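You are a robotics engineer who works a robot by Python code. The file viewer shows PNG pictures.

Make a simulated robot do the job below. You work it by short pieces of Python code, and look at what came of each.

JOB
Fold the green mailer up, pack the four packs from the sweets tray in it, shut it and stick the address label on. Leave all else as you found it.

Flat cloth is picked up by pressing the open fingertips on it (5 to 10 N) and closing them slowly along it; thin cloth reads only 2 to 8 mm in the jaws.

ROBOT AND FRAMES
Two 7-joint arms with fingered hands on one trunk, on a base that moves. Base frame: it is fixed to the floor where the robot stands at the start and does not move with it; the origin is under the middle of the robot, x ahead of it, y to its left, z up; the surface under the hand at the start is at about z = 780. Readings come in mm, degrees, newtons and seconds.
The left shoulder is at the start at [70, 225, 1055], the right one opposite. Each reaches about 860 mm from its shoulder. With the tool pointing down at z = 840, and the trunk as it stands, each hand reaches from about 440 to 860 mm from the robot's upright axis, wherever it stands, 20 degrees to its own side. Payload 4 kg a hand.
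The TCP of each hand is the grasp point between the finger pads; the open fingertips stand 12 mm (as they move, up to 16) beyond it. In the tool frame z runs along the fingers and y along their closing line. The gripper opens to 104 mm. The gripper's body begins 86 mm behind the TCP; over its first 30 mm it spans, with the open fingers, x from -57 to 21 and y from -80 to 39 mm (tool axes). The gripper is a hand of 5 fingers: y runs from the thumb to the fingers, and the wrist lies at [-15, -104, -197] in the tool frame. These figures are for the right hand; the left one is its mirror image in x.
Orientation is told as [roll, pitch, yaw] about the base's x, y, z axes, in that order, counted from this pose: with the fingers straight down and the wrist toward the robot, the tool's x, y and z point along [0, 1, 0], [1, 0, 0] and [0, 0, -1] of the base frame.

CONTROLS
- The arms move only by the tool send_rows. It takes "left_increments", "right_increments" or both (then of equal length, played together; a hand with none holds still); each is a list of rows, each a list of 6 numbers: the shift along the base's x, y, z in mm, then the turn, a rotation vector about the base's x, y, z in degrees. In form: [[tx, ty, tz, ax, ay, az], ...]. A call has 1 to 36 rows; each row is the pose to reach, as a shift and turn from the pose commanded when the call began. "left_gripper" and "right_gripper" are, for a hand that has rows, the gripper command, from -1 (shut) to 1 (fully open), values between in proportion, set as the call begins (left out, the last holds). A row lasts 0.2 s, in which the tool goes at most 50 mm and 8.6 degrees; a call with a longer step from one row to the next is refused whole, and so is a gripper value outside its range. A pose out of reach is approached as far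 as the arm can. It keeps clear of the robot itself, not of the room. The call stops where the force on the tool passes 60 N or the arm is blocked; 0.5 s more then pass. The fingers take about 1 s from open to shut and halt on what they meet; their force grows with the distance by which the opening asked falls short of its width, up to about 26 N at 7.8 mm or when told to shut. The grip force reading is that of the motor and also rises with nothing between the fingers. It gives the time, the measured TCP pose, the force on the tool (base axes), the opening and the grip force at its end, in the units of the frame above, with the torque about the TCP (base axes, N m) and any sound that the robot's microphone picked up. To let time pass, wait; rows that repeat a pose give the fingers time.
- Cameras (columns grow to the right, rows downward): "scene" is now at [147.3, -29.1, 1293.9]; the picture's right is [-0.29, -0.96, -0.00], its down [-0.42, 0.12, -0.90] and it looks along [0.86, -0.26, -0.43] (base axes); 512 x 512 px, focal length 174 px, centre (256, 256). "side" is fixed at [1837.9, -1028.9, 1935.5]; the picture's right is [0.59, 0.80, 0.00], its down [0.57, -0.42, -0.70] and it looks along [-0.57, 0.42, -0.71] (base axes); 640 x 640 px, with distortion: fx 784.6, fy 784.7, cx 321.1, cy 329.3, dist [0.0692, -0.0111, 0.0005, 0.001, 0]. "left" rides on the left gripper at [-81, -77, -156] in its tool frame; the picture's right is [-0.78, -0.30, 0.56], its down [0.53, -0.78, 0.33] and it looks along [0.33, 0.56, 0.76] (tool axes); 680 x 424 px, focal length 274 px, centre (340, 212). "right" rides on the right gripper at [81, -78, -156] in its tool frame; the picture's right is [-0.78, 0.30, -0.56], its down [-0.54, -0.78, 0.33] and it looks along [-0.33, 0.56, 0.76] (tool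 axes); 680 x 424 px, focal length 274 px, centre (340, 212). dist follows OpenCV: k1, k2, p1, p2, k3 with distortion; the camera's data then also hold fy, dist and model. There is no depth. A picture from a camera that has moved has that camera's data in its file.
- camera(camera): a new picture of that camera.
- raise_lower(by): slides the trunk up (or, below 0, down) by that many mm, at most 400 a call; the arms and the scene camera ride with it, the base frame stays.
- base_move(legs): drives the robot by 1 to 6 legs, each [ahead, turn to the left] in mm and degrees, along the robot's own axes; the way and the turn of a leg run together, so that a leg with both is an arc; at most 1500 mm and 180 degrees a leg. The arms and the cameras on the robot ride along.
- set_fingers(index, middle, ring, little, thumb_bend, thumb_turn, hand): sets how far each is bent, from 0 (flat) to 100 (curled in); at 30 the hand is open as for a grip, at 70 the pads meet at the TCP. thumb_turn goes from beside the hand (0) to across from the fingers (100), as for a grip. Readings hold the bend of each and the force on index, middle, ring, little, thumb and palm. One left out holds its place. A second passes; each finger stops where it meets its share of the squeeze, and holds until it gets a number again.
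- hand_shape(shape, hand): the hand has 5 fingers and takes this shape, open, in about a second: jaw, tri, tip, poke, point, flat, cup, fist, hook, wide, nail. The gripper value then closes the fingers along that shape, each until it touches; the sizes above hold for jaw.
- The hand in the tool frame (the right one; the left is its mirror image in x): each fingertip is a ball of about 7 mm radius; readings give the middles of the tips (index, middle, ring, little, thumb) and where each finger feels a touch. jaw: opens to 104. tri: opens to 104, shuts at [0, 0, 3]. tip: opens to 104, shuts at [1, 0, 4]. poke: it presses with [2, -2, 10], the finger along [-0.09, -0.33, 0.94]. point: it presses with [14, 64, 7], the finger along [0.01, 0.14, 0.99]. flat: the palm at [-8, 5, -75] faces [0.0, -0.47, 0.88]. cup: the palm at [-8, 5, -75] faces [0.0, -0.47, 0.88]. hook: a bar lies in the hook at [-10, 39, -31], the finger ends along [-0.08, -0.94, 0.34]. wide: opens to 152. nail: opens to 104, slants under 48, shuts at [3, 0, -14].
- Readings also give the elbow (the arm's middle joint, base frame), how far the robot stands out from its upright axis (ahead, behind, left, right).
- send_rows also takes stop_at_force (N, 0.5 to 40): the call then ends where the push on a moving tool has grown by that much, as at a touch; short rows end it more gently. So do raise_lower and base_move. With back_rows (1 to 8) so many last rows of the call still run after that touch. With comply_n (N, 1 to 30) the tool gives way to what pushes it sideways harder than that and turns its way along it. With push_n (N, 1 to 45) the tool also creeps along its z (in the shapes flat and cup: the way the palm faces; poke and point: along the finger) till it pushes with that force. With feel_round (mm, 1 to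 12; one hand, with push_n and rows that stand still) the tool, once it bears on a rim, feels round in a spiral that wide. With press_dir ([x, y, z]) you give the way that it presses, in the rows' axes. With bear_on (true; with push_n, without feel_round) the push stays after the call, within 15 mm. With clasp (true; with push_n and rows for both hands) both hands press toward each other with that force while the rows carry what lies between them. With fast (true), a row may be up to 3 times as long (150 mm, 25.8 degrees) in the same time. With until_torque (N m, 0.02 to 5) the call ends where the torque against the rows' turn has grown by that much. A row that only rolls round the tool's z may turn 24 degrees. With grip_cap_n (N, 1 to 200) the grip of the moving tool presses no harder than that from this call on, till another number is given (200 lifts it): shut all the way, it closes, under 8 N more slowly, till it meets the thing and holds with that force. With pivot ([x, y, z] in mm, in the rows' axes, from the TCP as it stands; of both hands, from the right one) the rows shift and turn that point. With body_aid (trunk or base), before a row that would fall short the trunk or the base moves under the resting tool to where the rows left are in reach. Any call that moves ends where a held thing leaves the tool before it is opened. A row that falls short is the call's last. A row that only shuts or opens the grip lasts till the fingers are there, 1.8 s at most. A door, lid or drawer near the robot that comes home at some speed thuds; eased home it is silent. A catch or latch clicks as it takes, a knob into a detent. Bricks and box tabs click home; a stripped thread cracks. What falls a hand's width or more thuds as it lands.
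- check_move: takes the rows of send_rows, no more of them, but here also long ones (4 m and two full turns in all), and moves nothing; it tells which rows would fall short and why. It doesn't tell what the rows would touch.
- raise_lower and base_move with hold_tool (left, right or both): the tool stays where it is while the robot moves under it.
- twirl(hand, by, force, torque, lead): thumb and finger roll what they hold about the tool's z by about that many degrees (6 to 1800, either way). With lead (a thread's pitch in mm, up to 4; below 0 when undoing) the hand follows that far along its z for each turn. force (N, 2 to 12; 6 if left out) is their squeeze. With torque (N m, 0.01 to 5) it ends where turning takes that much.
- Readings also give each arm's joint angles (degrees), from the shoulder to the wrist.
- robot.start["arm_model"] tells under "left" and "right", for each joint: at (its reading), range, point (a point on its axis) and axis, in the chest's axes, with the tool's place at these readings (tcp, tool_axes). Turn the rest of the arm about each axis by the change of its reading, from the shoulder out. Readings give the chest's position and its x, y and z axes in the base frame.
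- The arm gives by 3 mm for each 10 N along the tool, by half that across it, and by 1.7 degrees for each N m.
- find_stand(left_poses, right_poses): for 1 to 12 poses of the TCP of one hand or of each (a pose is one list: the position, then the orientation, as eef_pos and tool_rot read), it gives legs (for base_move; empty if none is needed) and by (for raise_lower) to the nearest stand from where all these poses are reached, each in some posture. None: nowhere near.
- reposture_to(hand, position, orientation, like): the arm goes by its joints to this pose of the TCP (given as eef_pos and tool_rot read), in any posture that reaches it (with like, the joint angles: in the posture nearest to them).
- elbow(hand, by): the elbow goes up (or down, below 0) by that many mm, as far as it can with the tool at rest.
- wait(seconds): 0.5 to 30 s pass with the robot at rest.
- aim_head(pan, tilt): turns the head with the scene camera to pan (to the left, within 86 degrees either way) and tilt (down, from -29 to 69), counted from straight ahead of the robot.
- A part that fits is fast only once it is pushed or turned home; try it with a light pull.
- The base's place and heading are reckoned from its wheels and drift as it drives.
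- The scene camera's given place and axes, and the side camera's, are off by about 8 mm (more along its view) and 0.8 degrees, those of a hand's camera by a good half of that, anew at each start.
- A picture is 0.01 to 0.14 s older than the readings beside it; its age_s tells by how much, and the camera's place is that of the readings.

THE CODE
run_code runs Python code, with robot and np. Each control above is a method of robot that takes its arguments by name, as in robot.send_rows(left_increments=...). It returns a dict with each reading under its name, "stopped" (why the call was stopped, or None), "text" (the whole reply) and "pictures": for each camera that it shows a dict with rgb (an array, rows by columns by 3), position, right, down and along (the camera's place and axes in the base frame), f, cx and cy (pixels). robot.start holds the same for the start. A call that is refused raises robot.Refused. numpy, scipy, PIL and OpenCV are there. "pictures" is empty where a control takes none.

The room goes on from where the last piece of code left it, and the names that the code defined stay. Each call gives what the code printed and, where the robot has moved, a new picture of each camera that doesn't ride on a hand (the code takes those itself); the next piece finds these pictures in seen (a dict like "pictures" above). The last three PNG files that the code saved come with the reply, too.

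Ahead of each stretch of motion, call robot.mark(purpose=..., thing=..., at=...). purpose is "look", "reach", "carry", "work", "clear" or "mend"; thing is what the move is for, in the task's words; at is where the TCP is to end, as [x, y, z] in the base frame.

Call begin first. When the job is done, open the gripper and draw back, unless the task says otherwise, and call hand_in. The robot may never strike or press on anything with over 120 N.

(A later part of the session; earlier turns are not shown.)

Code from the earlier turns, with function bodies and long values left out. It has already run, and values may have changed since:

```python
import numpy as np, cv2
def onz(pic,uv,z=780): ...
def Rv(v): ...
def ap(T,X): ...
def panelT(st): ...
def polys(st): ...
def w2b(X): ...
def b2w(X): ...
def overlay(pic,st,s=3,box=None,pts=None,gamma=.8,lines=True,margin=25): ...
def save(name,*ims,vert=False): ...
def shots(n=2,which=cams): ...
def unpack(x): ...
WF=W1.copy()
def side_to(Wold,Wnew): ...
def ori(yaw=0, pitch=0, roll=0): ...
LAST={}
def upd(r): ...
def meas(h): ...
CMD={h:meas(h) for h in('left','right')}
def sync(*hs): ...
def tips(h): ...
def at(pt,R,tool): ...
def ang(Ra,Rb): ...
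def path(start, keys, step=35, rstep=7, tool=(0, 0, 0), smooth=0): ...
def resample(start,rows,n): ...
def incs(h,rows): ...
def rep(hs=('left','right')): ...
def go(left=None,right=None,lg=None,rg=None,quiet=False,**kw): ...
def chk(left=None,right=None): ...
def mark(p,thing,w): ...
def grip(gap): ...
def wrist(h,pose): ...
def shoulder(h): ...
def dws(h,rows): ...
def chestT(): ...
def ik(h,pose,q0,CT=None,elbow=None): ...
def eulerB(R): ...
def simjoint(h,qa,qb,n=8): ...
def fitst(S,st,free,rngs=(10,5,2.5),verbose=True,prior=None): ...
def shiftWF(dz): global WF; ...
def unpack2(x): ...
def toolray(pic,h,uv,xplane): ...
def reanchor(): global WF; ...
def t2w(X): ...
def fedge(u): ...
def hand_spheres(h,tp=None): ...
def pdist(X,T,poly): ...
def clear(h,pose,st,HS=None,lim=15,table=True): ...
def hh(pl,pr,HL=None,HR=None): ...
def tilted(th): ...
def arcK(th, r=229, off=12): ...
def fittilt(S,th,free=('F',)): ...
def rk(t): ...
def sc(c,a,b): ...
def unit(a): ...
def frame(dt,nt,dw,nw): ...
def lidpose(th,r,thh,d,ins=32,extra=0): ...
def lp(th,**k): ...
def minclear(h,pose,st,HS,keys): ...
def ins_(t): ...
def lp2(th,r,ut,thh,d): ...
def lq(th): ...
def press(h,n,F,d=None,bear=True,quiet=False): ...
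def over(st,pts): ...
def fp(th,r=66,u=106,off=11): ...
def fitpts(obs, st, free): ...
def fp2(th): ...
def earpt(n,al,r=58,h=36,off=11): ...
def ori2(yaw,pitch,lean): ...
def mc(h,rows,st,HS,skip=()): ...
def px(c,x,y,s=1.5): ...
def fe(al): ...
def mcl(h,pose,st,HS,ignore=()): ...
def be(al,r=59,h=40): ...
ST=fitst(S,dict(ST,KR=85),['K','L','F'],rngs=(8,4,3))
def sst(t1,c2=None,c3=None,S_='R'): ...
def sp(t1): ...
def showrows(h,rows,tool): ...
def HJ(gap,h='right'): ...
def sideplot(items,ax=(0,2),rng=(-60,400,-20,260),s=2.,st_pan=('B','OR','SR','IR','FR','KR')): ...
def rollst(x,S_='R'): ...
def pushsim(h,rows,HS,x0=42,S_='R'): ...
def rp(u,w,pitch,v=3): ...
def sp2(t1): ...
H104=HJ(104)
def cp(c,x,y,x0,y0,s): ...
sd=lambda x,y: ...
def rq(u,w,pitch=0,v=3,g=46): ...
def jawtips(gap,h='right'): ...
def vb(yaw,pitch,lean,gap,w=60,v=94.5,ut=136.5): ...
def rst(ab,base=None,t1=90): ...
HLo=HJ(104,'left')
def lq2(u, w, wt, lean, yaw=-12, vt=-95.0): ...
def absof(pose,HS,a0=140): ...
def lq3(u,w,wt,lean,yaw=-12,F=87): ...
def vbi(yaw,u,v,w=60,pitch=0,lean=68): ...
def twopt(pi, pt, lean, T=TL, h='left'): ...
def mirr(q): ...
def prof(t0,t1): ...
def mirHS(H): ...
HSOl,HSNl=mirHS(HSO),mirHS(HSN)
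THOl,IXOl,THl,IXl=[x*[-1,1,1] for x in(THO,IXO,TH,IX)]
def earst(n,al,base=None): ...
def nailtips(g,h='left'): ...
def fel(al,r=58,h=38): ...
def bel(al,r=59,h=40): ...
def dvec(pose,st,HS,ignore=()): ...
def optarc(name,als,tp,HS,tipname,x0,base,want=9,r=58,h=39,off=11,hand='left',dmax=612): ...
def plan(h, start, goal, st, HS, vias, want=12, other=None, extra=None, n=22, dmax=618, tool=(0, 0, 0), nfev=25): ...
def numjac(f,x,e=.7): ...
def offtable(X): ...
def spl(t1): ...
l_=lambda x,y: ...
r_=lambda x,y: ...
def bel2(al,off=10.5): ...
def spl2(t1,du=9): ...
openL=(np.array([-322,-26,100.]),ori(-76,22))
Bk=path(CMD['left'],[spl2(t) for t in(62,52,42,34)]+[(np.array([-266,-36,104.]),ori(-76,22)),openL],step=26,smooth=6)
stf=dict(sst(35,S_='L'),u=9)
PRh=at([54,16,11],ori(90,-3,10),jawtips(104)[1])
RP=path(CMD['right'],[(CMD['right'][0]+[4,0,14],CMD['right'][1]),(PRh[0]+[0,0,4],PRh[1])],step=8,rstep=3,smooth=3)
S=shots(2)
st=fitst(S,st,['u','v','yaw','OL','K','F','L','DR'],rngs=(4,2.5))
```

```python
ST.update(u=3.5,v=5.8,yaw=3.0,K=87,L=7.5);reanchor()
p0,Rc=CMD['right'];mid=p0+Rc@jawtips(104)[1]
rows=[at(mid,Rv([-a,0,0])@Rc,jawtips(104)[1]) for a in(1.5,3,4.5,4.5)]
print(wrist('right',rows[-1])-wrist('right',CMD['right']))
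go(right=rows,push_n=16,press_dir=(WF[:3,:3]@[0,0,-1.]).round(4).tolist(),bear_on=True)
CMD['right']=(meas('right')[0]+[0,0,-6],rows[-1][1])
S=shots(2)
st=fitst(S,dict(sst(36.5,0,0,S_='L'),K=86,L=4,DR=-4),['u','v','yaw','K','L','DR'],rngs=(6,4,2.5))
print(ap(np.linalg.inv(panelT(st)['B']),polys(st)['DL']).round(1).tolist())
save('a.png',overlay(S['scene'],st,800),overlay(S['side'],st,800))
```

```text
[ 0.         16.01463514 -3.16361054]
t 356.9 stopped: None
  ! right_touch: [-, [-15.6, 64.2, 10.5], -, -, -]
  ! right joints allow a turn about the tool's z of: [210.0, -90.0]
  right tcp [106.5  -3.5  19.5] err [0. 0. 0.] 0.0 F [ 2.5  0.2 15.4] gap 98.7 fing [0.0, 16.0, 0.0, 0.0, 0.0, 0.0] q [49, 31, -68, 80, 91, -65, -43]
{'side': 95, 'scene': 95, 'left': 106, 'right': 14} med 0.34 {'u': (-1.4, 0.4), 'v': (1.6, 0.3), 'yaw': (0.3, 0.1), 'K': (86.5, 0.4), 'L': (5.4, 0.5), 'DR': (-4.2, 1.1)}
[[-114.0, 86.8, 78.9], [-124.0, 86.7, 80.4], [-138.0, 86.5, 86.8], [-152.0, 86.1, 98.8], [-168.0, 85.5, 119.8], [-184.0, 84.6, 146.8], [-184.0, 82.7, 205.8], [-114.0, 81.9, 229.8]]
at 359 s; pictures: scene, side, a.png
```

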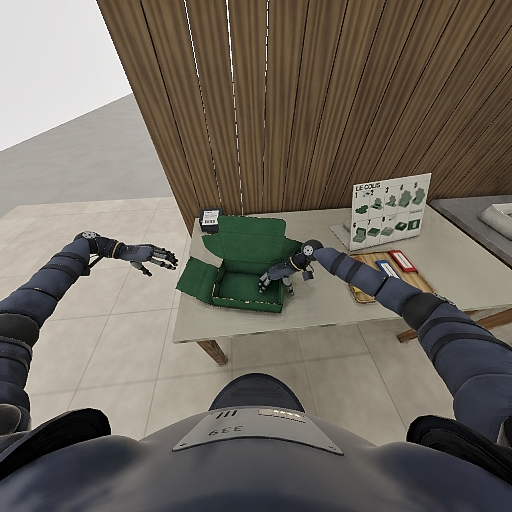

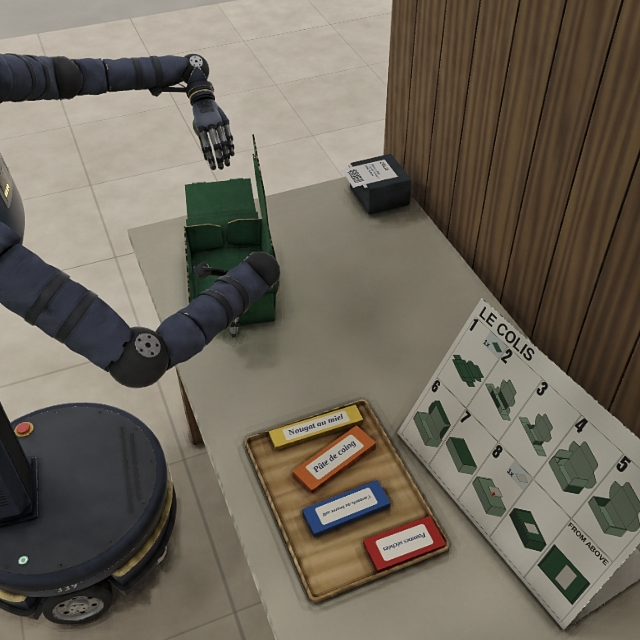

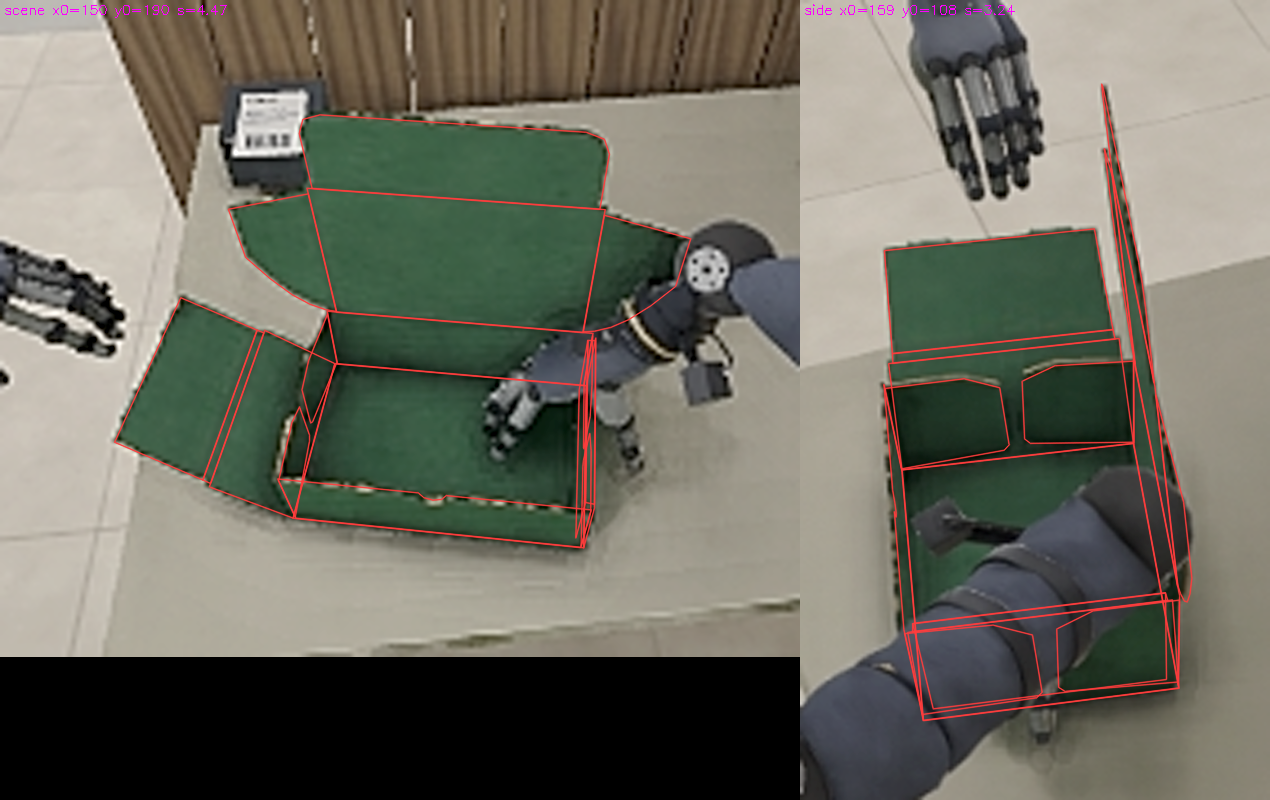

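```python
ST.update(u=-1.0,v=1.2,yaw=.3,K=86.5,L=5.4,DR=-4,OL=36.5);reanchor();sync('left')
H60l=HJ(60,'left');FTl=jawtips(60,'left')[1]
def lp_(u,w,pitch,yaw=-90,v=-4): return at([-u,v,w],ori(yaw,pitch),FTl)
keysL=[lp_(277,66,23,-80),lp_(238,86,21,-84),lp_(202,106,17,-88),lp_(170,121,13),lp_(135,130,10),lp_(100,128,6),lp_(79,112,2)]
AL=path(CMD['left'],keysL,step=20,tool=FTl,smooth=8)
CL=path(AL[-1],[lp_(68,85,0),lp_(68,58,0)],step=8,tool=FTl,smooth=6)
o=pushsim('left',AL+CL,H60l,x0=31,S_='L')
for q,x in zip(AL+CL,o):print((q[0]+q[1]@FTl).round(0),x[0],x[1],x[3][0],{k:v for k,v in clear('left',q,rollst(x[0],'L'),H60l,9,table=False).items() if k[1]!='IL'},hh(q,meas('right'),H60l,H104)[0],dws('left',[q]))
print(tips('left').round(0))
r=robot.check_move(left_increments=incs('left',AL+CL));print(r['text'])
```

```text
[-292.    5.   94.] 31 index_tip -310.0 {} 323 [579]
[-283.   -0.   78.] 31 middle -305.0 {} 312 [577]
[-270.   -4.   70.] 31 ring -291.0 {} 297 [571]
[-253.   -4.   78.] 39.5 ring -287.0 {} 281 [561]
[-236.   -4.   87.] 47.5 ring -287.0 {} 265 [551]
[-219.   -4.   96.] 55.5 ring -290.0 {} 249 [540]
[-203.   -4.  106.] 63.0 ring -288.0 {} 234 [529]
[-185.   -4.  114.] 70.0 ring -288.0 {} 220 [517]
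[-168.   -4.  121.] 77.5 ring -267.0 {} 205 [506]
[-150.   -4.  126.] 85.0 ring -269.0 {} 190 [494]
[-131.   -4.  130.] 96.5 ring -272.0 {} 174 [484]
[-112.   -4.  129.] 112.5 ring -275.0 {} 157 [475]
[-94.  -4. 124.] 131.5 middle_tip -256.0 {} 138 [469]
[-79.  -4. 112.] 151.0 middle_tip -260.0 {} 118 [465]
[-76.  -4. 105.] 160.0 middle_tip -259.0 {} 111 [466]
[-73.  -4.  97.] 168.5 middle_tip -259.0 {} 105 [467]
[-70.  -4.  90.] 176.5 middle_tip -261.0 {} 99 [469]
[-68.  -4.  82.] 184.0 middle_tip -262.0 {('thumb_tip', 'OL'): 6, ('thumb_tip', 'SL'): 7} 94 [471]
[-68.  -4.  74.] 192.0 middle_tip -263.0 {('thumb_tip', 'OL'): 6, ('thumb_tip', 'FL'): 7, ('thumb_tip', 'SL'): 7} 91 [473]
[-68.  -4.  66.] 199.5 middle_tip -265.0 {('thumb_tip', 'FL'): 5, ('thumb_tip', 'OL'): 6} 89 [476]
[-68.  -4.  58.] 206.0 middle_tip -268.0 {('thumb_tip', 'FL'): 5, ('thumb_tip', 'OL'): 6} 87 [479]
[[-281.   -4.  118.]
 [-281.   13.  120.]
 [-284.   29.  122.]
 [-296.   42.  139.]
 [-389.  -15.   77.]]
every row is in reach
left fingertips at the last pose, as now bent (base frame): [[634.0, -458.0, 839.0], [644.0, -443.0, 839.0], [652.0, -429.0, 841.0], [656.0, -414.0, 860.0], [533.0, -400.0, 841.0]]
at 362 s; pictures: scene, side
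```

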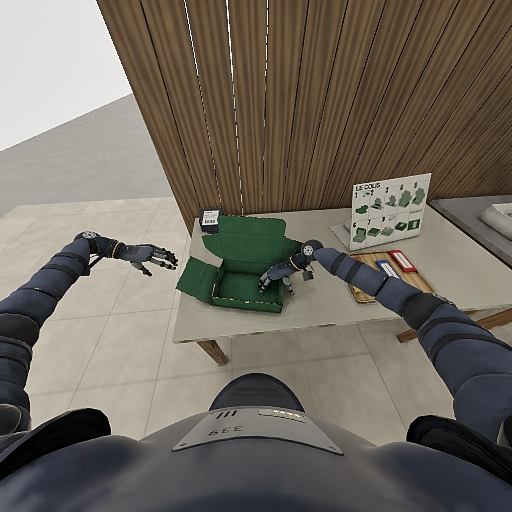

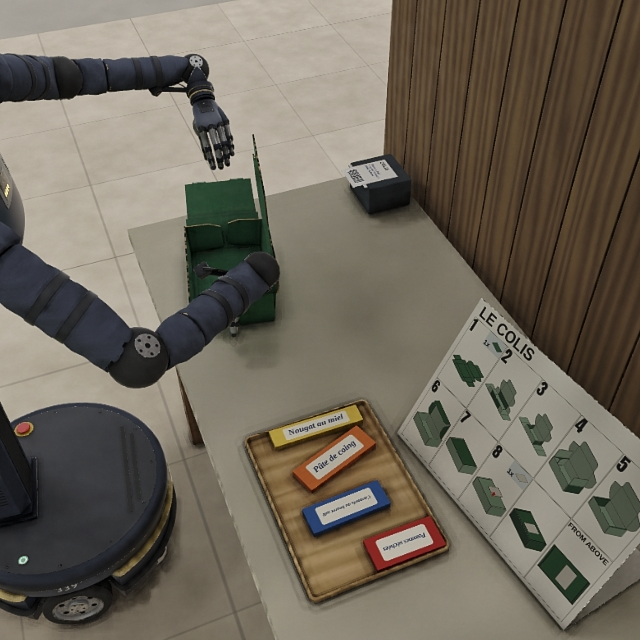

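```python
mark('work','mailer left side wall and inner wall',CL[-1][0])
go(left=AL,lg=grip(60))
ok=not LAST['stopped'] and np.linalg.norm(LAST['left_contact_force'])<7
if ok: go(left=CL,stop_at_force=9)
print(tips('left').round(0))
S=shots(2)
st=dict(rollst(206,'L'),FL=91,KL=91)
save('a.png',overlay(S['scene'],st,800),overlay(S['side'],st,800))
save('b.png',overlay(S['left'],st,1.4,[0,0,680,424],gamma=.7),overlay(S['right'],st,1.4,[0,0,680,424],gamma=.7))
```

```text
t 365.2 stopped: None
  ! left_touch: [[-10.6, 36.9, 12.2], [6.9, 37.3, 11.7], -, -, -]
  ! right_touch: [-, [-13.9, 62.5, 10.4], -, -, -]
  ! left joints allow a turn about the tool's z of: [140.0, -130.0]
  left tcp [-116.9  -15.8  116.2] err [-0.8 -0.8  1.5] 0.3 F [-1.8 -0.   1.6] gap 58.5 fing [2.0, 0.5, 0.0, 0.1, 0.0, 0.1] q [48, 44, -54, 94, 94, -74, -58]
t 367.9 stopped: None
  ! left_touch: [-, [13.1, 39.1, 13.3], -, -, -]
  ! right_touch: [-, [-14.6, 62.3, 11.9], -, -, -]
  ! left joints allow a turn about the tool's z of: [130.0, -160.0]
  left tcp [-104.6  -15.6   61.5] err [ 0.4 -0.6 -0.5] 0.4 F [0.  1.7 3.1] gap 60.5 fing [0.1, 2.3, 0.0, 0.0, 0.0, 0.0] q [45, 41, -56, 90, 90, -70, -61]
[[ -68.  -22.   58.]
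 [ -65.   -5.   58.]
 [ -67.   11.   60.]
 [ -65.   27.   73.]
 [-143.  -16.   58.]]
at 368 s; pictures: scene, side, a.png, b.png
```

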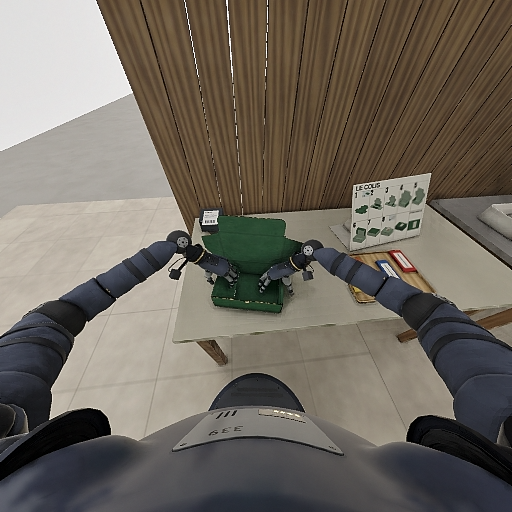

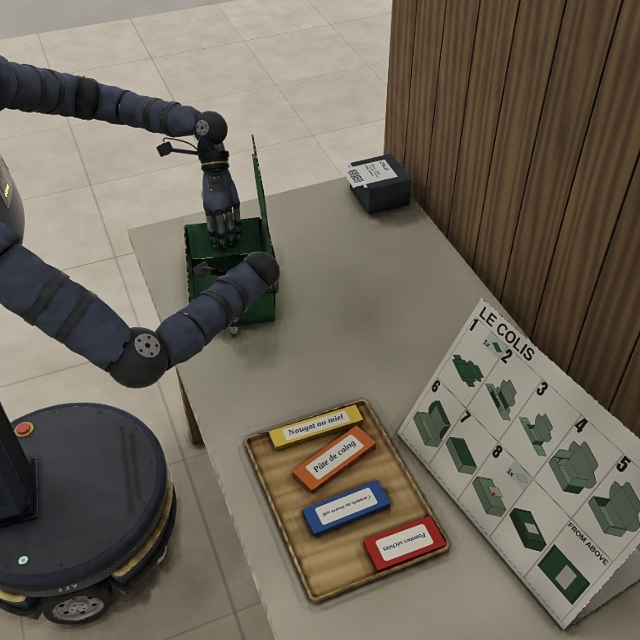

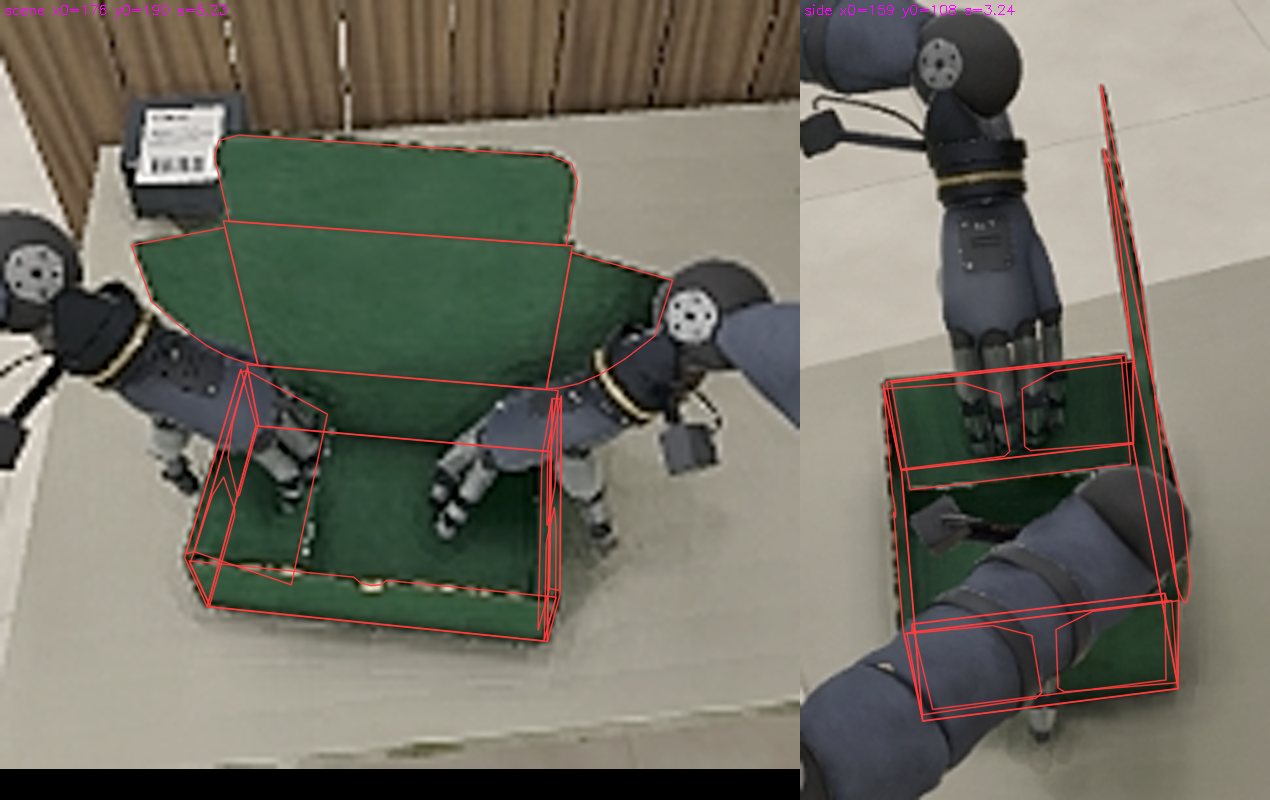

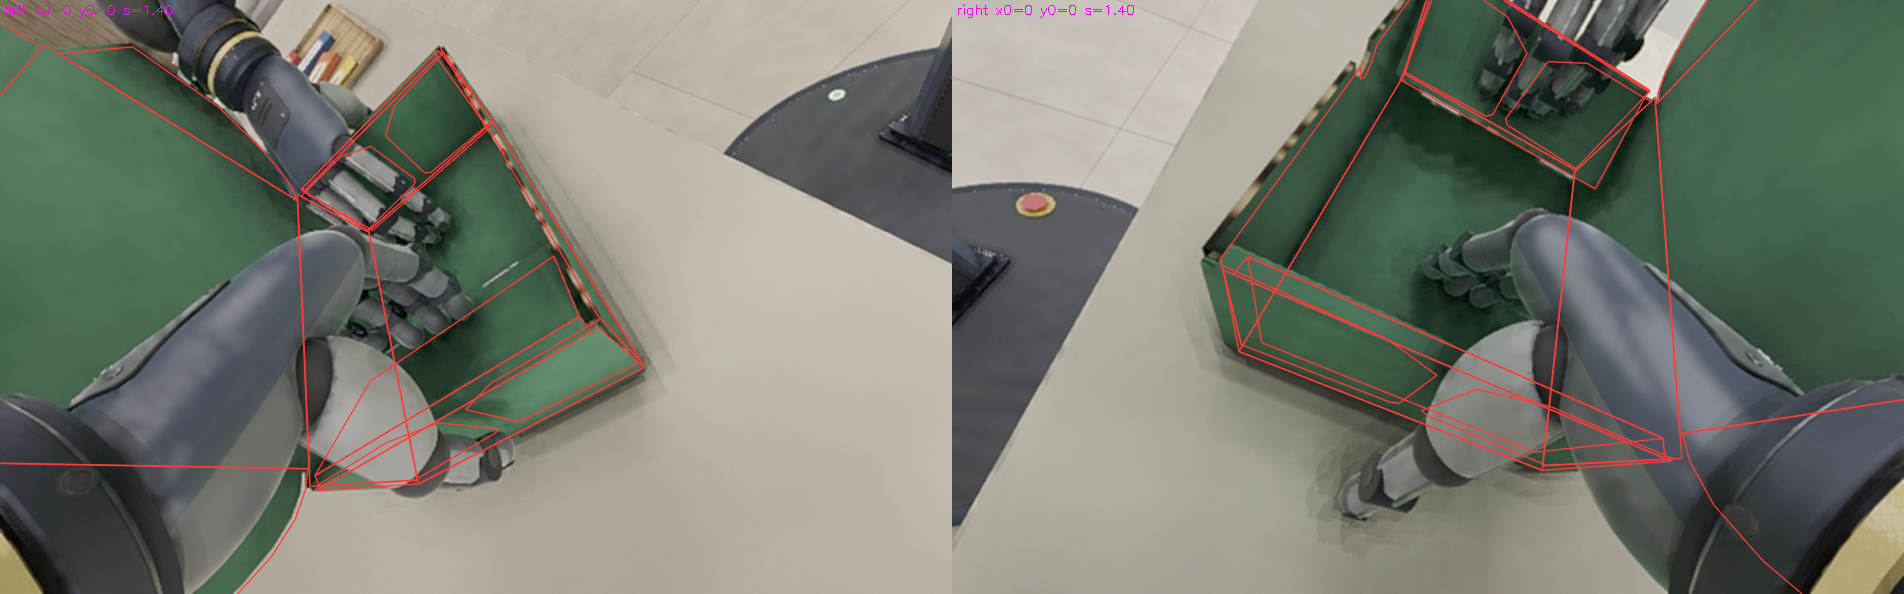

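```python
R_l=ori(-90,0)
go(left=path(CMD['left'],[(np.array([-117,-15,43.]),R_l)],step=8),lg=grip(34))
go(left=path(CMD['left'],[(np.array([-122.5,-15,31.]),R_l)],step=5),lg=-1.0,grip_cap_n=16)
print(LAST['text']);print(tips('left').round(0))
S=shots(3)
save('b.png',overlay(S['left'],st,3,[280,130,560,400],gamma=.6,lines=False),overlay(S['right'],st,4,[280,0,540,170],gamma=.6,lines=False))
```

```text
t 368.9 stopped: None
  ! left_touch: [[-6.6, 25.9, 5.9], -, -, -, -]
  ! right_touch: [-, [-15.0, 62.8, 10.5], [-31.6, 65.0, 7.6], -, -]
  ! left joints allow a turn about the tool's z of: [130.0, -170.0]
  left tcp [-116.6  -15.    42.5] err [ 0.4 -0.  -0.5] 0.4 F [ 2.5 -0.5  0.8] gap 44.7 fing [2.3, 0.3, 0.3, 0.0, 0.1, 0.0] q [43, 41, -56, 88, 90, -70, -65]
t 370.2 stopped: None
  ! left_touch: [[-6.3, 17.7, 4.5], [11.1, 18.0, 5.8], -, -, [-0.5, -7.3, 1.1]]
  ! right_touch: [-, [-14.5, 62.3, 11.7], -, -, -]
  ! left joints allow a turn about the tool's z of: [130.0, -170.0]
  left tcp [-121.2  -14.3   32.8] err [1.3 0.7 1.8] 0.3 F [3.9 1.1 5.2] gap 28.1 fing [5.2, 1.5, 0.0, 0.0, 1.6, 0.0] q [42, 41, -56, 86, 90, -69, -67]
clock: 370.2
left_eef_pos: [571.6, -419.3, 813.1]
left_tool_rot: [0.0, -0.3, -26.9]
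left_contact_force: [4.0, -0.8, 5.2]
left_torque: [-0.06, -0.07, 0.03]
left_finger_gap: 28.1
left_grasp_force: 9.7
left_shape: jaw
left_bend: [58.0, 57.0, 55.0, 61.0, 62.0, 100.0]
left_finger forces: [5.2, 1.5, 0.0, 0.0, 1.6, 0.0]
left_fingertips: [[-6.1, 22.2, 4.1], [11.3, 24.1, 4.2], [27.5, 26.0, 0.3], [43.1, 21.3, -12.0], [0.2, -13.1, 0.0]]
left_touch: [[-6.3, 17.7, 4.5], [11.1, 18.0, 5.8], -, -, [-0.5, -7.3, 1.1]]
left_joint angles: [42.3, 40.6, -56.2, 86.2, 90.0, -68.9, -66.7]
left_elbow: [230.4, -536.1, 1039.5]
right_eef_pos: [779.1, -514.0, 799.1]
right_tool_rot: [14.1, 1.5, 150.4]
right_contact_force: [0.2, 0.4, 16.8]
right_still pressing with: 16
right_torque: [0.67, 0.73, -0.06]
right_finger_gap: 98.8
right_grasp_force: 0.0
right_shape: jaw
right_bend: [30.0, 30.0, 30.0, 30.0, 34.0, 97.0]
right_finger forces: [0.0, 16.7, 0.1, 0.0, 0.0, 0.1]
right_fingertips: [[5.9, 59.3, 3.0], [-10.7, 58.9, 3.7], [-26.7, 59.0, 0.1], [-42.6, 57.0, -18.3], [-0.1, -60.4, 1.9]]
right_touch: [-, [-14.5, 62.3, 11.7], -, -, -]
right_joint angles: [48.8, 31.1, -67.5, 80.0, 90.9, -64.5, -43.4]
right_elbow: [999.2, -797.4, 1038.2]
left joints allow a turn about the tool's z of: [130.0, -170.0]
trunk travel left (down, up): [-720.0, 220.0]
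robot x, y, heading: [536.6, -935.0, 68.4]
stands out: [580.0, 270.0, 506.0, 459.0]
chest position: [534.6, -930.9, 1225.3]
chest axes: [[0.3692, 0.9294, 0.0019], [-0.9294, 0.3692, 0.0008], [0.0001, -0.0021, 1.0]]
head pan, tilt: [-0.1, 49.9]
[[ -99.  -20.   29.]
 [ -97.   -3.   29.]
 [ -95.   13.   33.]
 [-100.   29.   45.]
 [-134.  -14.   33.]]
at 370 s; pictures: scene, side, b.png
```

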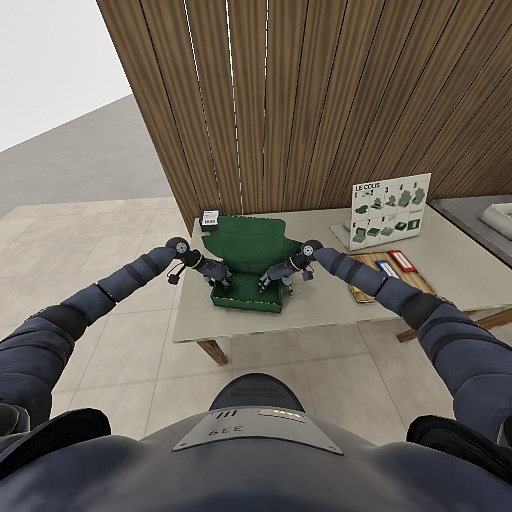

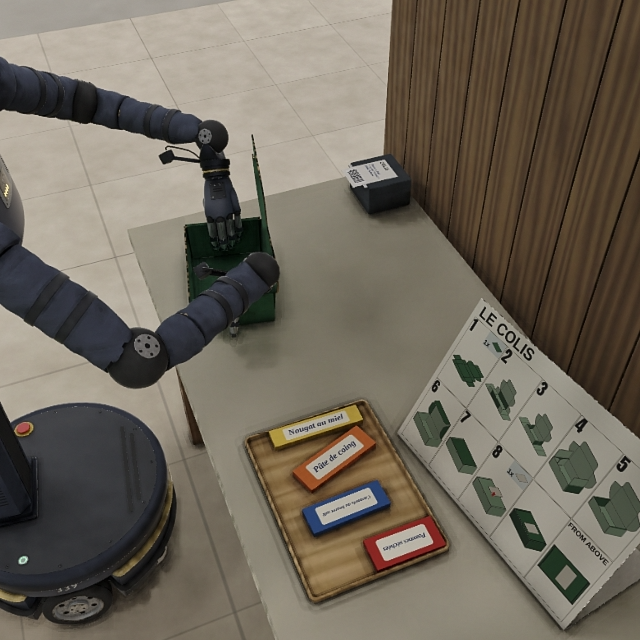

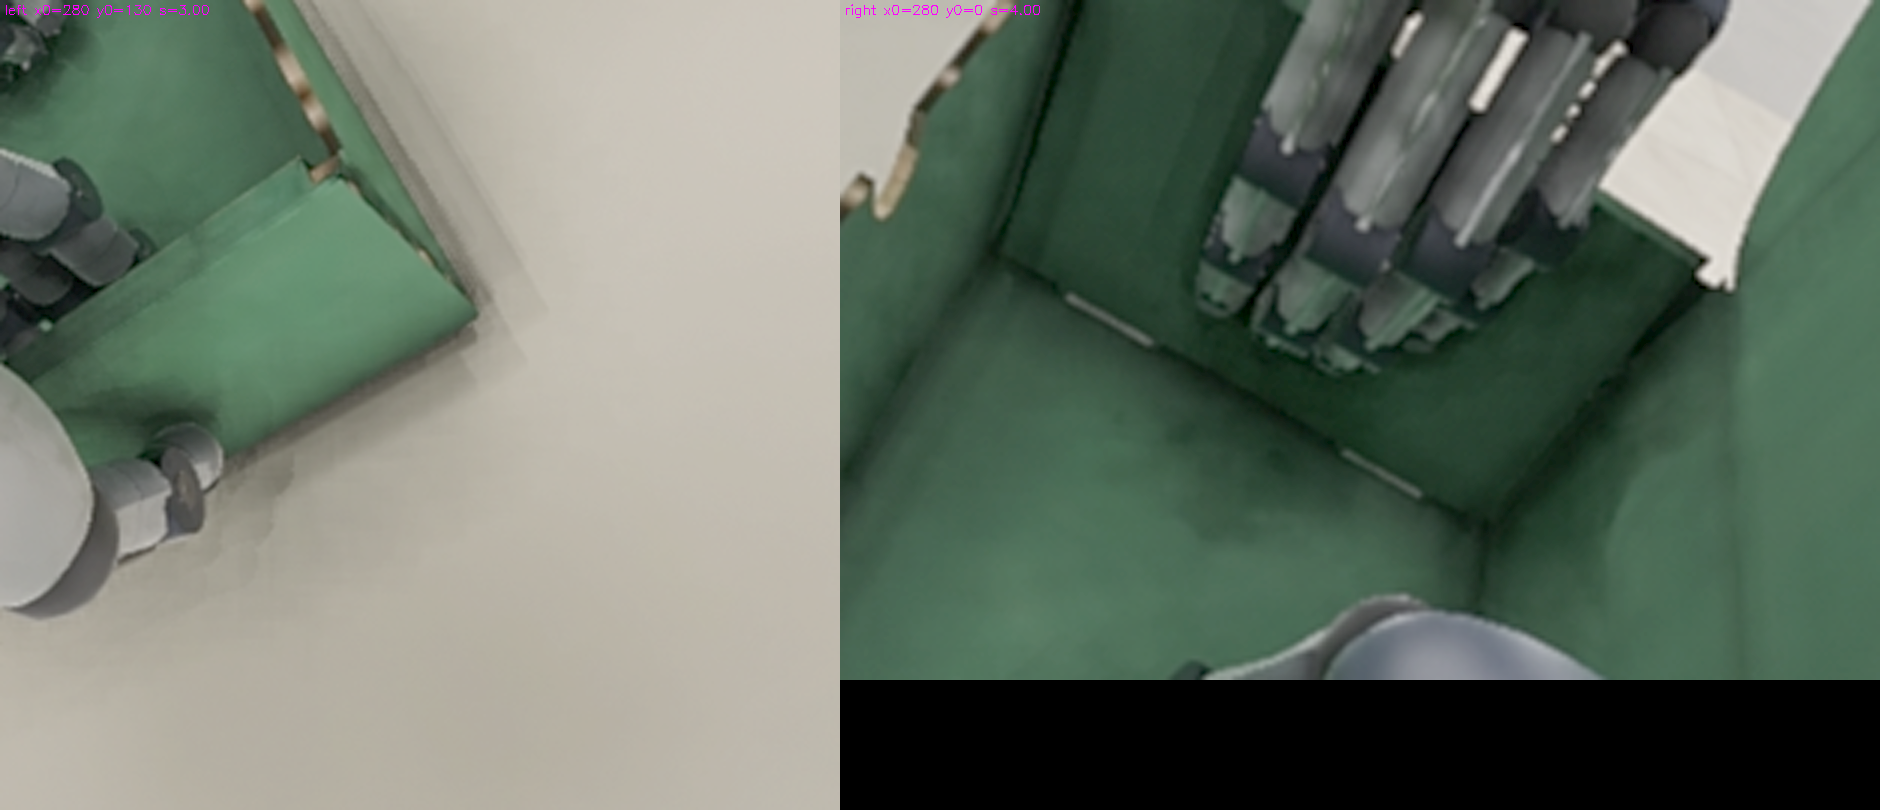

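```python
ST.update(OL=90,SL=88,IL=85)
S=shots(2)
save('a.png',overlay(S['right'],ST,4,[280,0,540,170],lines=False),overlay(S['scene'],ST,700,None,lines=False))
save('b.png',overlay(S['left'],ST,1.4,[0,0,680,424],lines=False),overlay(S['side'],ST,700,None,lines=False))
print(LAST['text'])
print(tips('left').round(1))
```

```text
clock: 370.2
left_eef_pos: [571.6, -419.3, 813.1]
left_tool_rot: [0.0, -0.3, -26.9]
left_contact_force: [4.0, -0.8, 5.2]
left_torque: [-0.06, -0.07, 0.03]
left_finger_gap: 28.1
left_grasp_force: 9.7
left_shape: jaw
left_bend: [58.0, 57.0, 55.0, 61.0, 62.0, 100.0]
left_finger forces: [5.2, 1.5, 0.0, 0.0, 1.6, 0.0]
left_fingertips: [[-6.1, 22.2, 4.1], [11.3, 24.1, 4.2], [27.5, 26.0, 0.3], [43.1, 21.3, -12.0], [0.2, -13.1, 0.0]]
left_touch: [[-6.3, 17.7, 4.5], [11.1, 18.0, 5.8], -, -, [-0.5, -7.3, 1.1]]
left_joint angles: [42.3, 40.6, -56.2, 86.2, 90.0, -68.9, -66.7]
left_elbow: [230.4, -536.1, 1039.5]
right_eef_pos: [779.1, -514.0, 799.1]
right_tool_rot: [14.1, 1.5, 150.4]
right_contact_force: [0.2, 0.4, 16.8]
right_still pressing with: 16
right_torque: [0.67, 0.73, -0.06]
right_finger_gap: 98.8
right_grasp_force: 0.0
right_shape: jaw
right_bend: [30.0, 30.0, 30.0, 30.0, 34.0, 97.0]
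right_finger forces: [0.0, 16.7, 0.1, 0.0, 0.0, 0.1]
right_fingertips: [[5.9, 59.3, 3.0], [-10.7, 58.9, 3.7], [-26.7, 59.0, 0.1], [-42.6, 57.0, -18.3], [-0.1, -60.4, 1.9]]
right_touch: [-, [-14.5, 62.3, 11.7], -, -, -]
right_joint angles: [48.8, 31.1, -67.5, 80.0, 90.9, -64.5, -43.4]
right_elbow: [999.2, -797.4, 1038.2]
left joints allow a turn about the tool's z of: [130.0, -170.0]
trunk travel left (down, up): [-720.0, 220.0]
robot x, y, heading: [536.6, -935.0, 68.4]
stands out: [580.0, 270.0, 506.0, 459.0]
chest position: [534.6, -930.9, 1225.3]
chest axes: [[0.3692, 0.9294, 0.0019], [-0.9294, 0.3692, 0.0008], [0.0001, -0.0021, 1.0]]
head pan, tilt: [-0.1, 49.9]
[[ -99.   -20.5   28.8]
 [ -97.1   -3.1   28.7]
 [ -95.2   13.1   32.6]
 [ -99.9   28.7   44.9]
 [-134.3  -14.1   32.7]]
at 370 s; pictures: a.png, b.png
```

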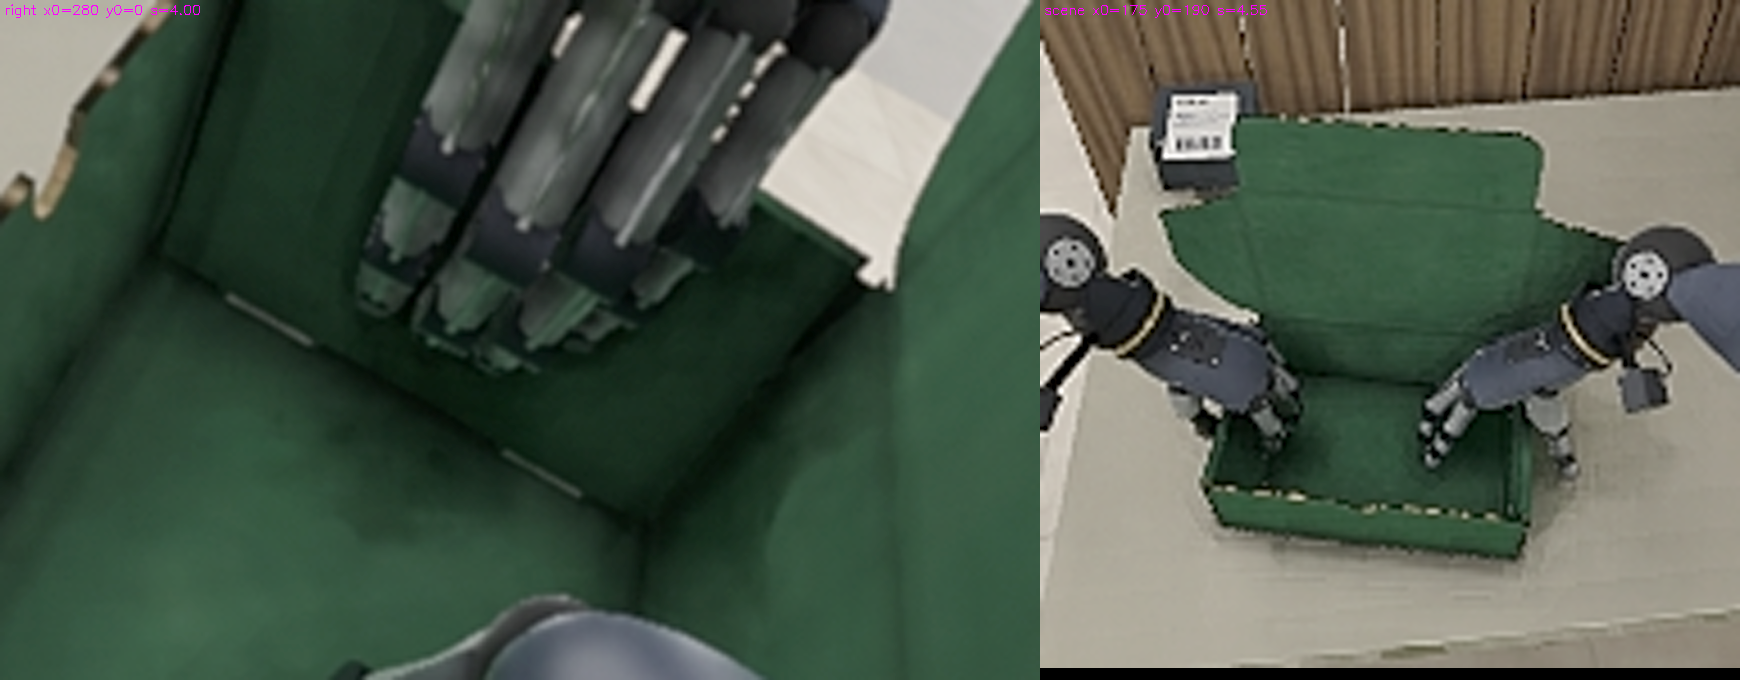

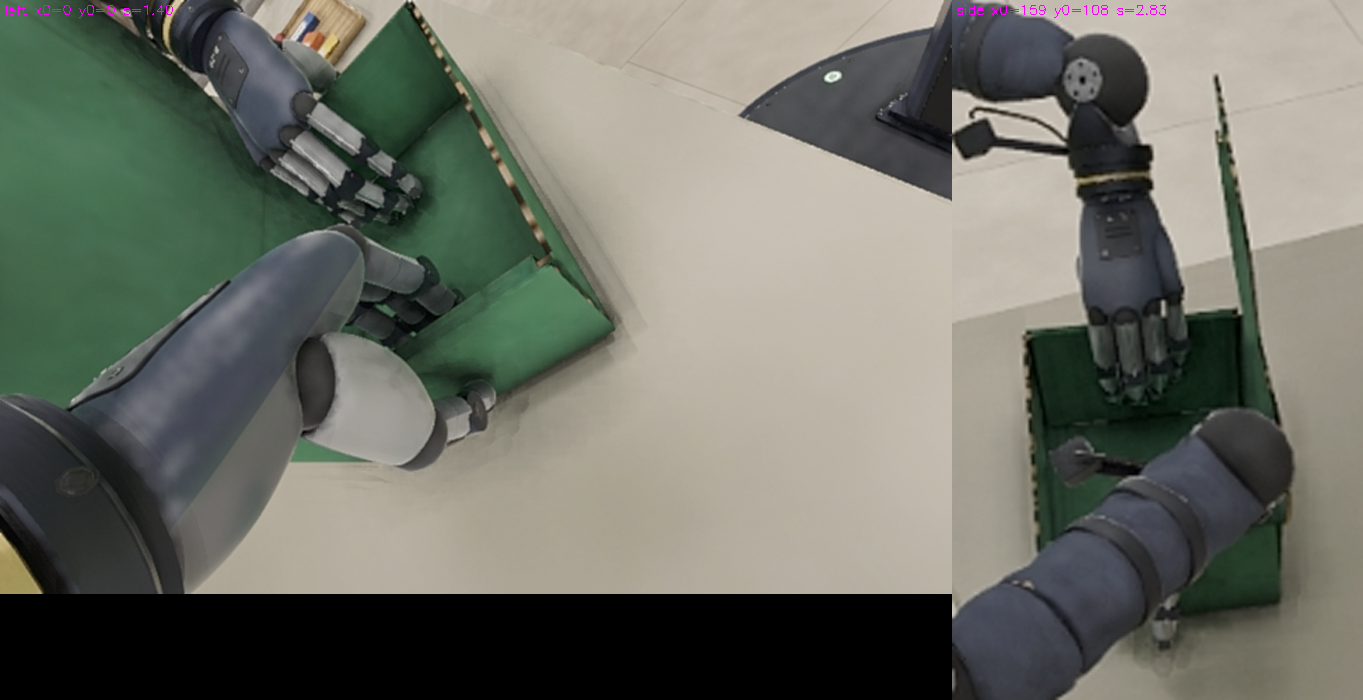

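```python
for (x,y) in [(228,297),(314,346),(503,455),(582,497),(160,255),(648,530)]:
    pic,uv=cp('right',x,y,280,0,4)
    print((x,y),b2w(onz(pic,uv,w2b(np.array([0,0,3.]))[2])).round(1))
st=dict(ST,IL=80)
save('a.png',overlay(S['right'],st,5,[280,0,540,170],gamma=.55))
save('b.png',overlay(S['right'],st,5,[280,0,540,170],gamma=.55,lines=False))
```

```text
(228, 297) [-101.2  -56.5    3. ]
(314, 346) [-100.7  -29.9    3. ]
(503, 455) [-99.   31.6   3. ]
(582, 497) [-99.8  58.3   3. ]
(160, 255) [-102.8  -77.4    3. ]
(648, 530) [-101.3   81.2    3. ]
at 370 s; pictures: a.png, b.png
```

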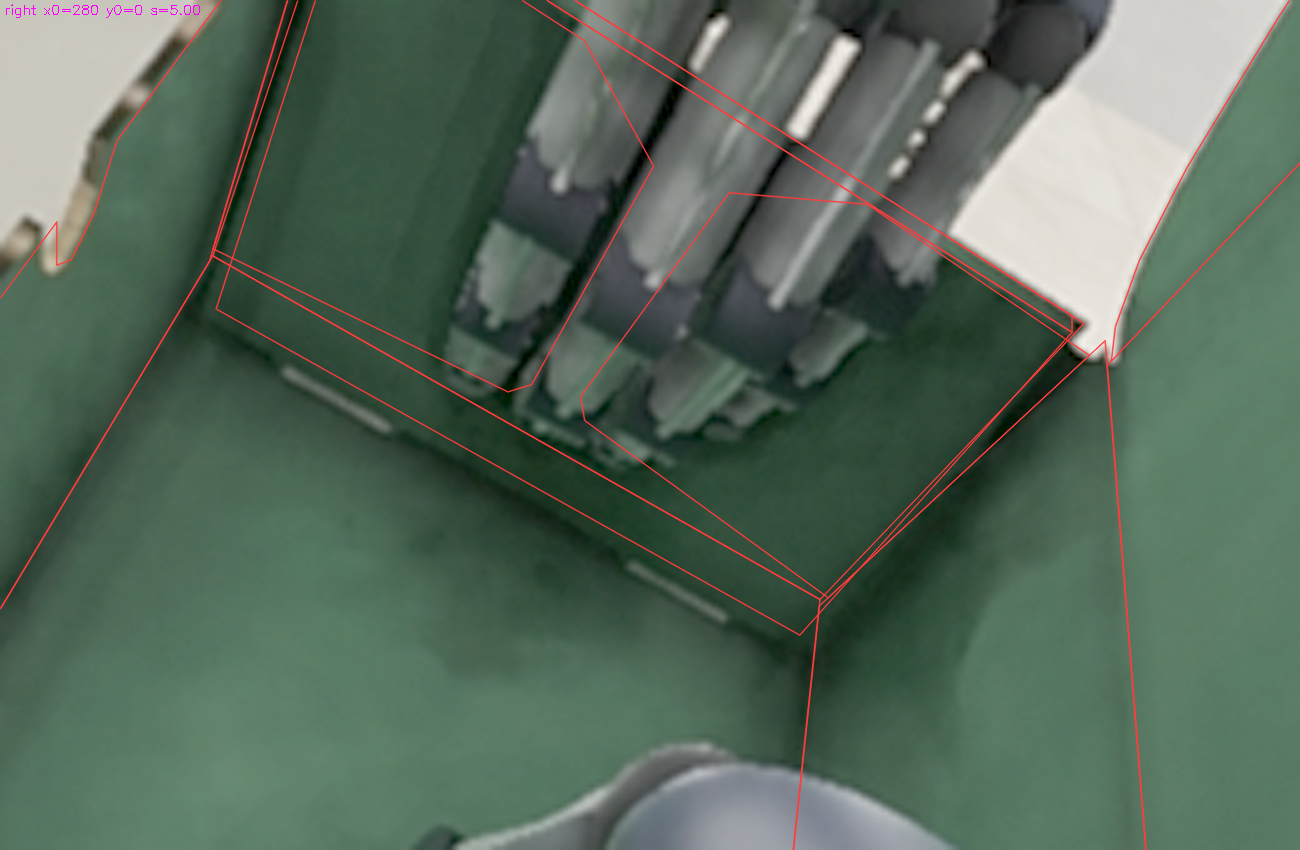

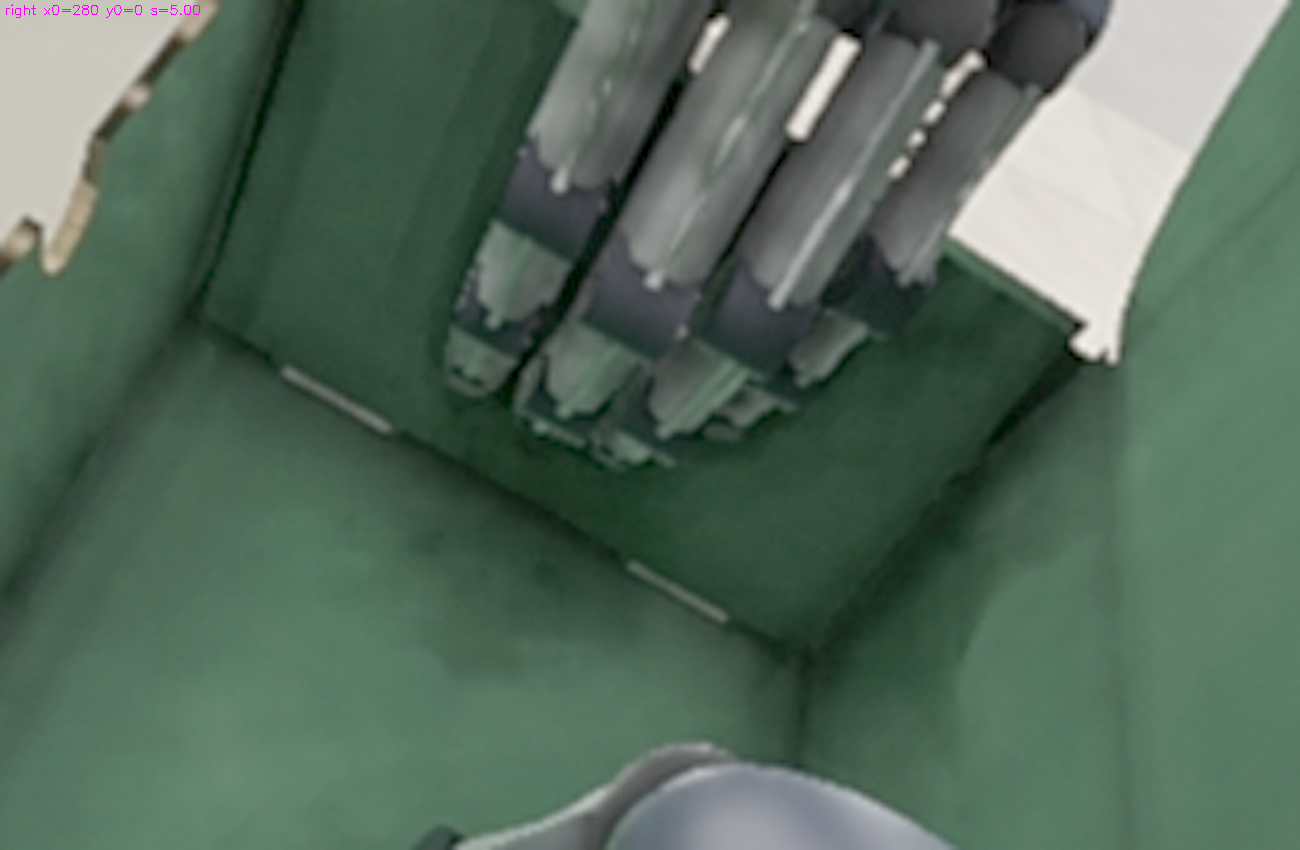

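```python
p,R=CMD['left'];g=(p+[-0.5,0,3],R)
mark('work','left inner wall of the mailer',g[0])
r=go(left=[g]*5,lg=-1,grip_cap_n=200)
print(r['text'])
print(tips('left').round(1))
S=shots(2,['right','left'])
save('b.png',overlay(S['right'],ST,4,[280,0,540,170],gamma=.55,lines=False),overlay(S['left'],ST,3,[220,120,480,340],gamma=.7,lines=False))
```

```text
t 371.8 stopped: None
  ! left_mean force: [4.16, -2.12, -0.37]
  ! left_touch: [[-7.3, 14.4, 4.5], [11.4, 13.7, 4.7], -, [43.3, 11.5, -11.2], [-1.6, -5.5, 1.0]]
  ! right_mean force: [-0.05, 0.18, 15.31]
  ! right_touch: [-, [-15.3, 61.8, 11.0], [-31.4, 64.6, 8.2], -, -]
  ! left joints allow a turn about the tool's z of: [130.0, -170.0]
  left tcp [-123.3  -14.5   32.5] err [-0.3  0.5 -1.5] 0.3 F [ 1.8  0.2 -1.6] gap 21.4 fing [10.3, 3.0, 0.3, 0.8, 12.9, 0.1] q [42, 41, -56, 86, 90, -69, -67]
clock: 371.8
left_eef_pos: [569.7, -418.6, 812.8]
left_tool_rot: [-0.1, -0.3, -26.8]
left_contact_force: [1.7, -0.6, -1.6]
left_mean force: [4.16, -2.12, -0.37]
left_torque: [-0.02, -0.08, 0.0]
left_finger_gap: 21.4
left_grasp_force: 22.7
left_shape: jaw
left_bend: [62.0, 61.0, 61.0, 65.0, 64.0, 100.0]
left_finger forces: [10.3, 3.0, 0.3, 0.8, 12.9, 0.1]
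left_fingertips: [[-6.4, 17.6, 3.9], [11.1, 19.8, 3.0], [27.6, 19.5, -0.9], [42.5, 16.9, -12.2], [-0.9, -10.1, 1.0]]
left_touch: [[-7.3, 14.4, 4.5], [11.4, 13.7, 4.7], -, [43.3, 11.5, -11.2], [-1.6, -5.5, 1.0]]
left_joint angles: [42.4, 40.7, -56.2, 86.2, 90.0, -69.2, -66.6]
left_elbow: [232.9, -536.1, 1039.4]
right_eef_pos: [778.8, -513.8, 798.6]
right_tool_rot: [14.2, 1.6, 150.7]
right_contact_force: [1.6, 0.5, 15.9]
right_mean force: [-0.05, 0.18, 15.31]
right_still pressing with: 16
right_torque: [0.63, 0.75, -0.02]
right_finger_gap: 98.2
right_grasp_force: 0.1
right_shape: jaw
right_bend: [30.0, 30.0, 30.0, 30.0, 34.0, 97.0]
right_finger forces: [0.1, 15.7, 0.2, 0.1, 0.0, 0.1]
right_fingertips: [[5.9, 59.3, 3.0], [-11.5, 59.8, 3.1], [-26.7, 59.0, 0.1], [-42.6, 57.0, -18.3], [-0.1, -60.4, 1.9]]
right_touch: [-, [-15.3, 61.8, 11.0], [-31.4, 64.6, 8.2], -, -]
right_joint angles: [48.9, 31.0, -67.5, 79.9, 91.0, -64.8, -43.5]
right_elbow: [999.6, -795.0, 1038.5]
left joints allow a turn about the tool's z of: [130.0, -170.0]
trunk travel left (down, up): [-720.0, 220.0]
robot x, y, heading: [536.6, -935.0, 68.5]
stands out: [581.0, 270.0, 507.0, 458.0]
chest position: [535.4, -931.7, 1223.8]
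chest axes: [[0.3689, 0.9295, 0.0013], [-0.9295, 0.3689, 0.0003], [-0.0002, -0.0013, 1.0]]
head pan, tilt: [-0.1, 49.9]
[[-105.6  -21.    28.7]
 [-103.4   -3.5   29.6]
 [-103.7   13.    33.4]
 [-106.4   28.    44.7]
 [-133.3  -15.4   31.4]]
at 372 s; pictures: scene, side, b.png
```

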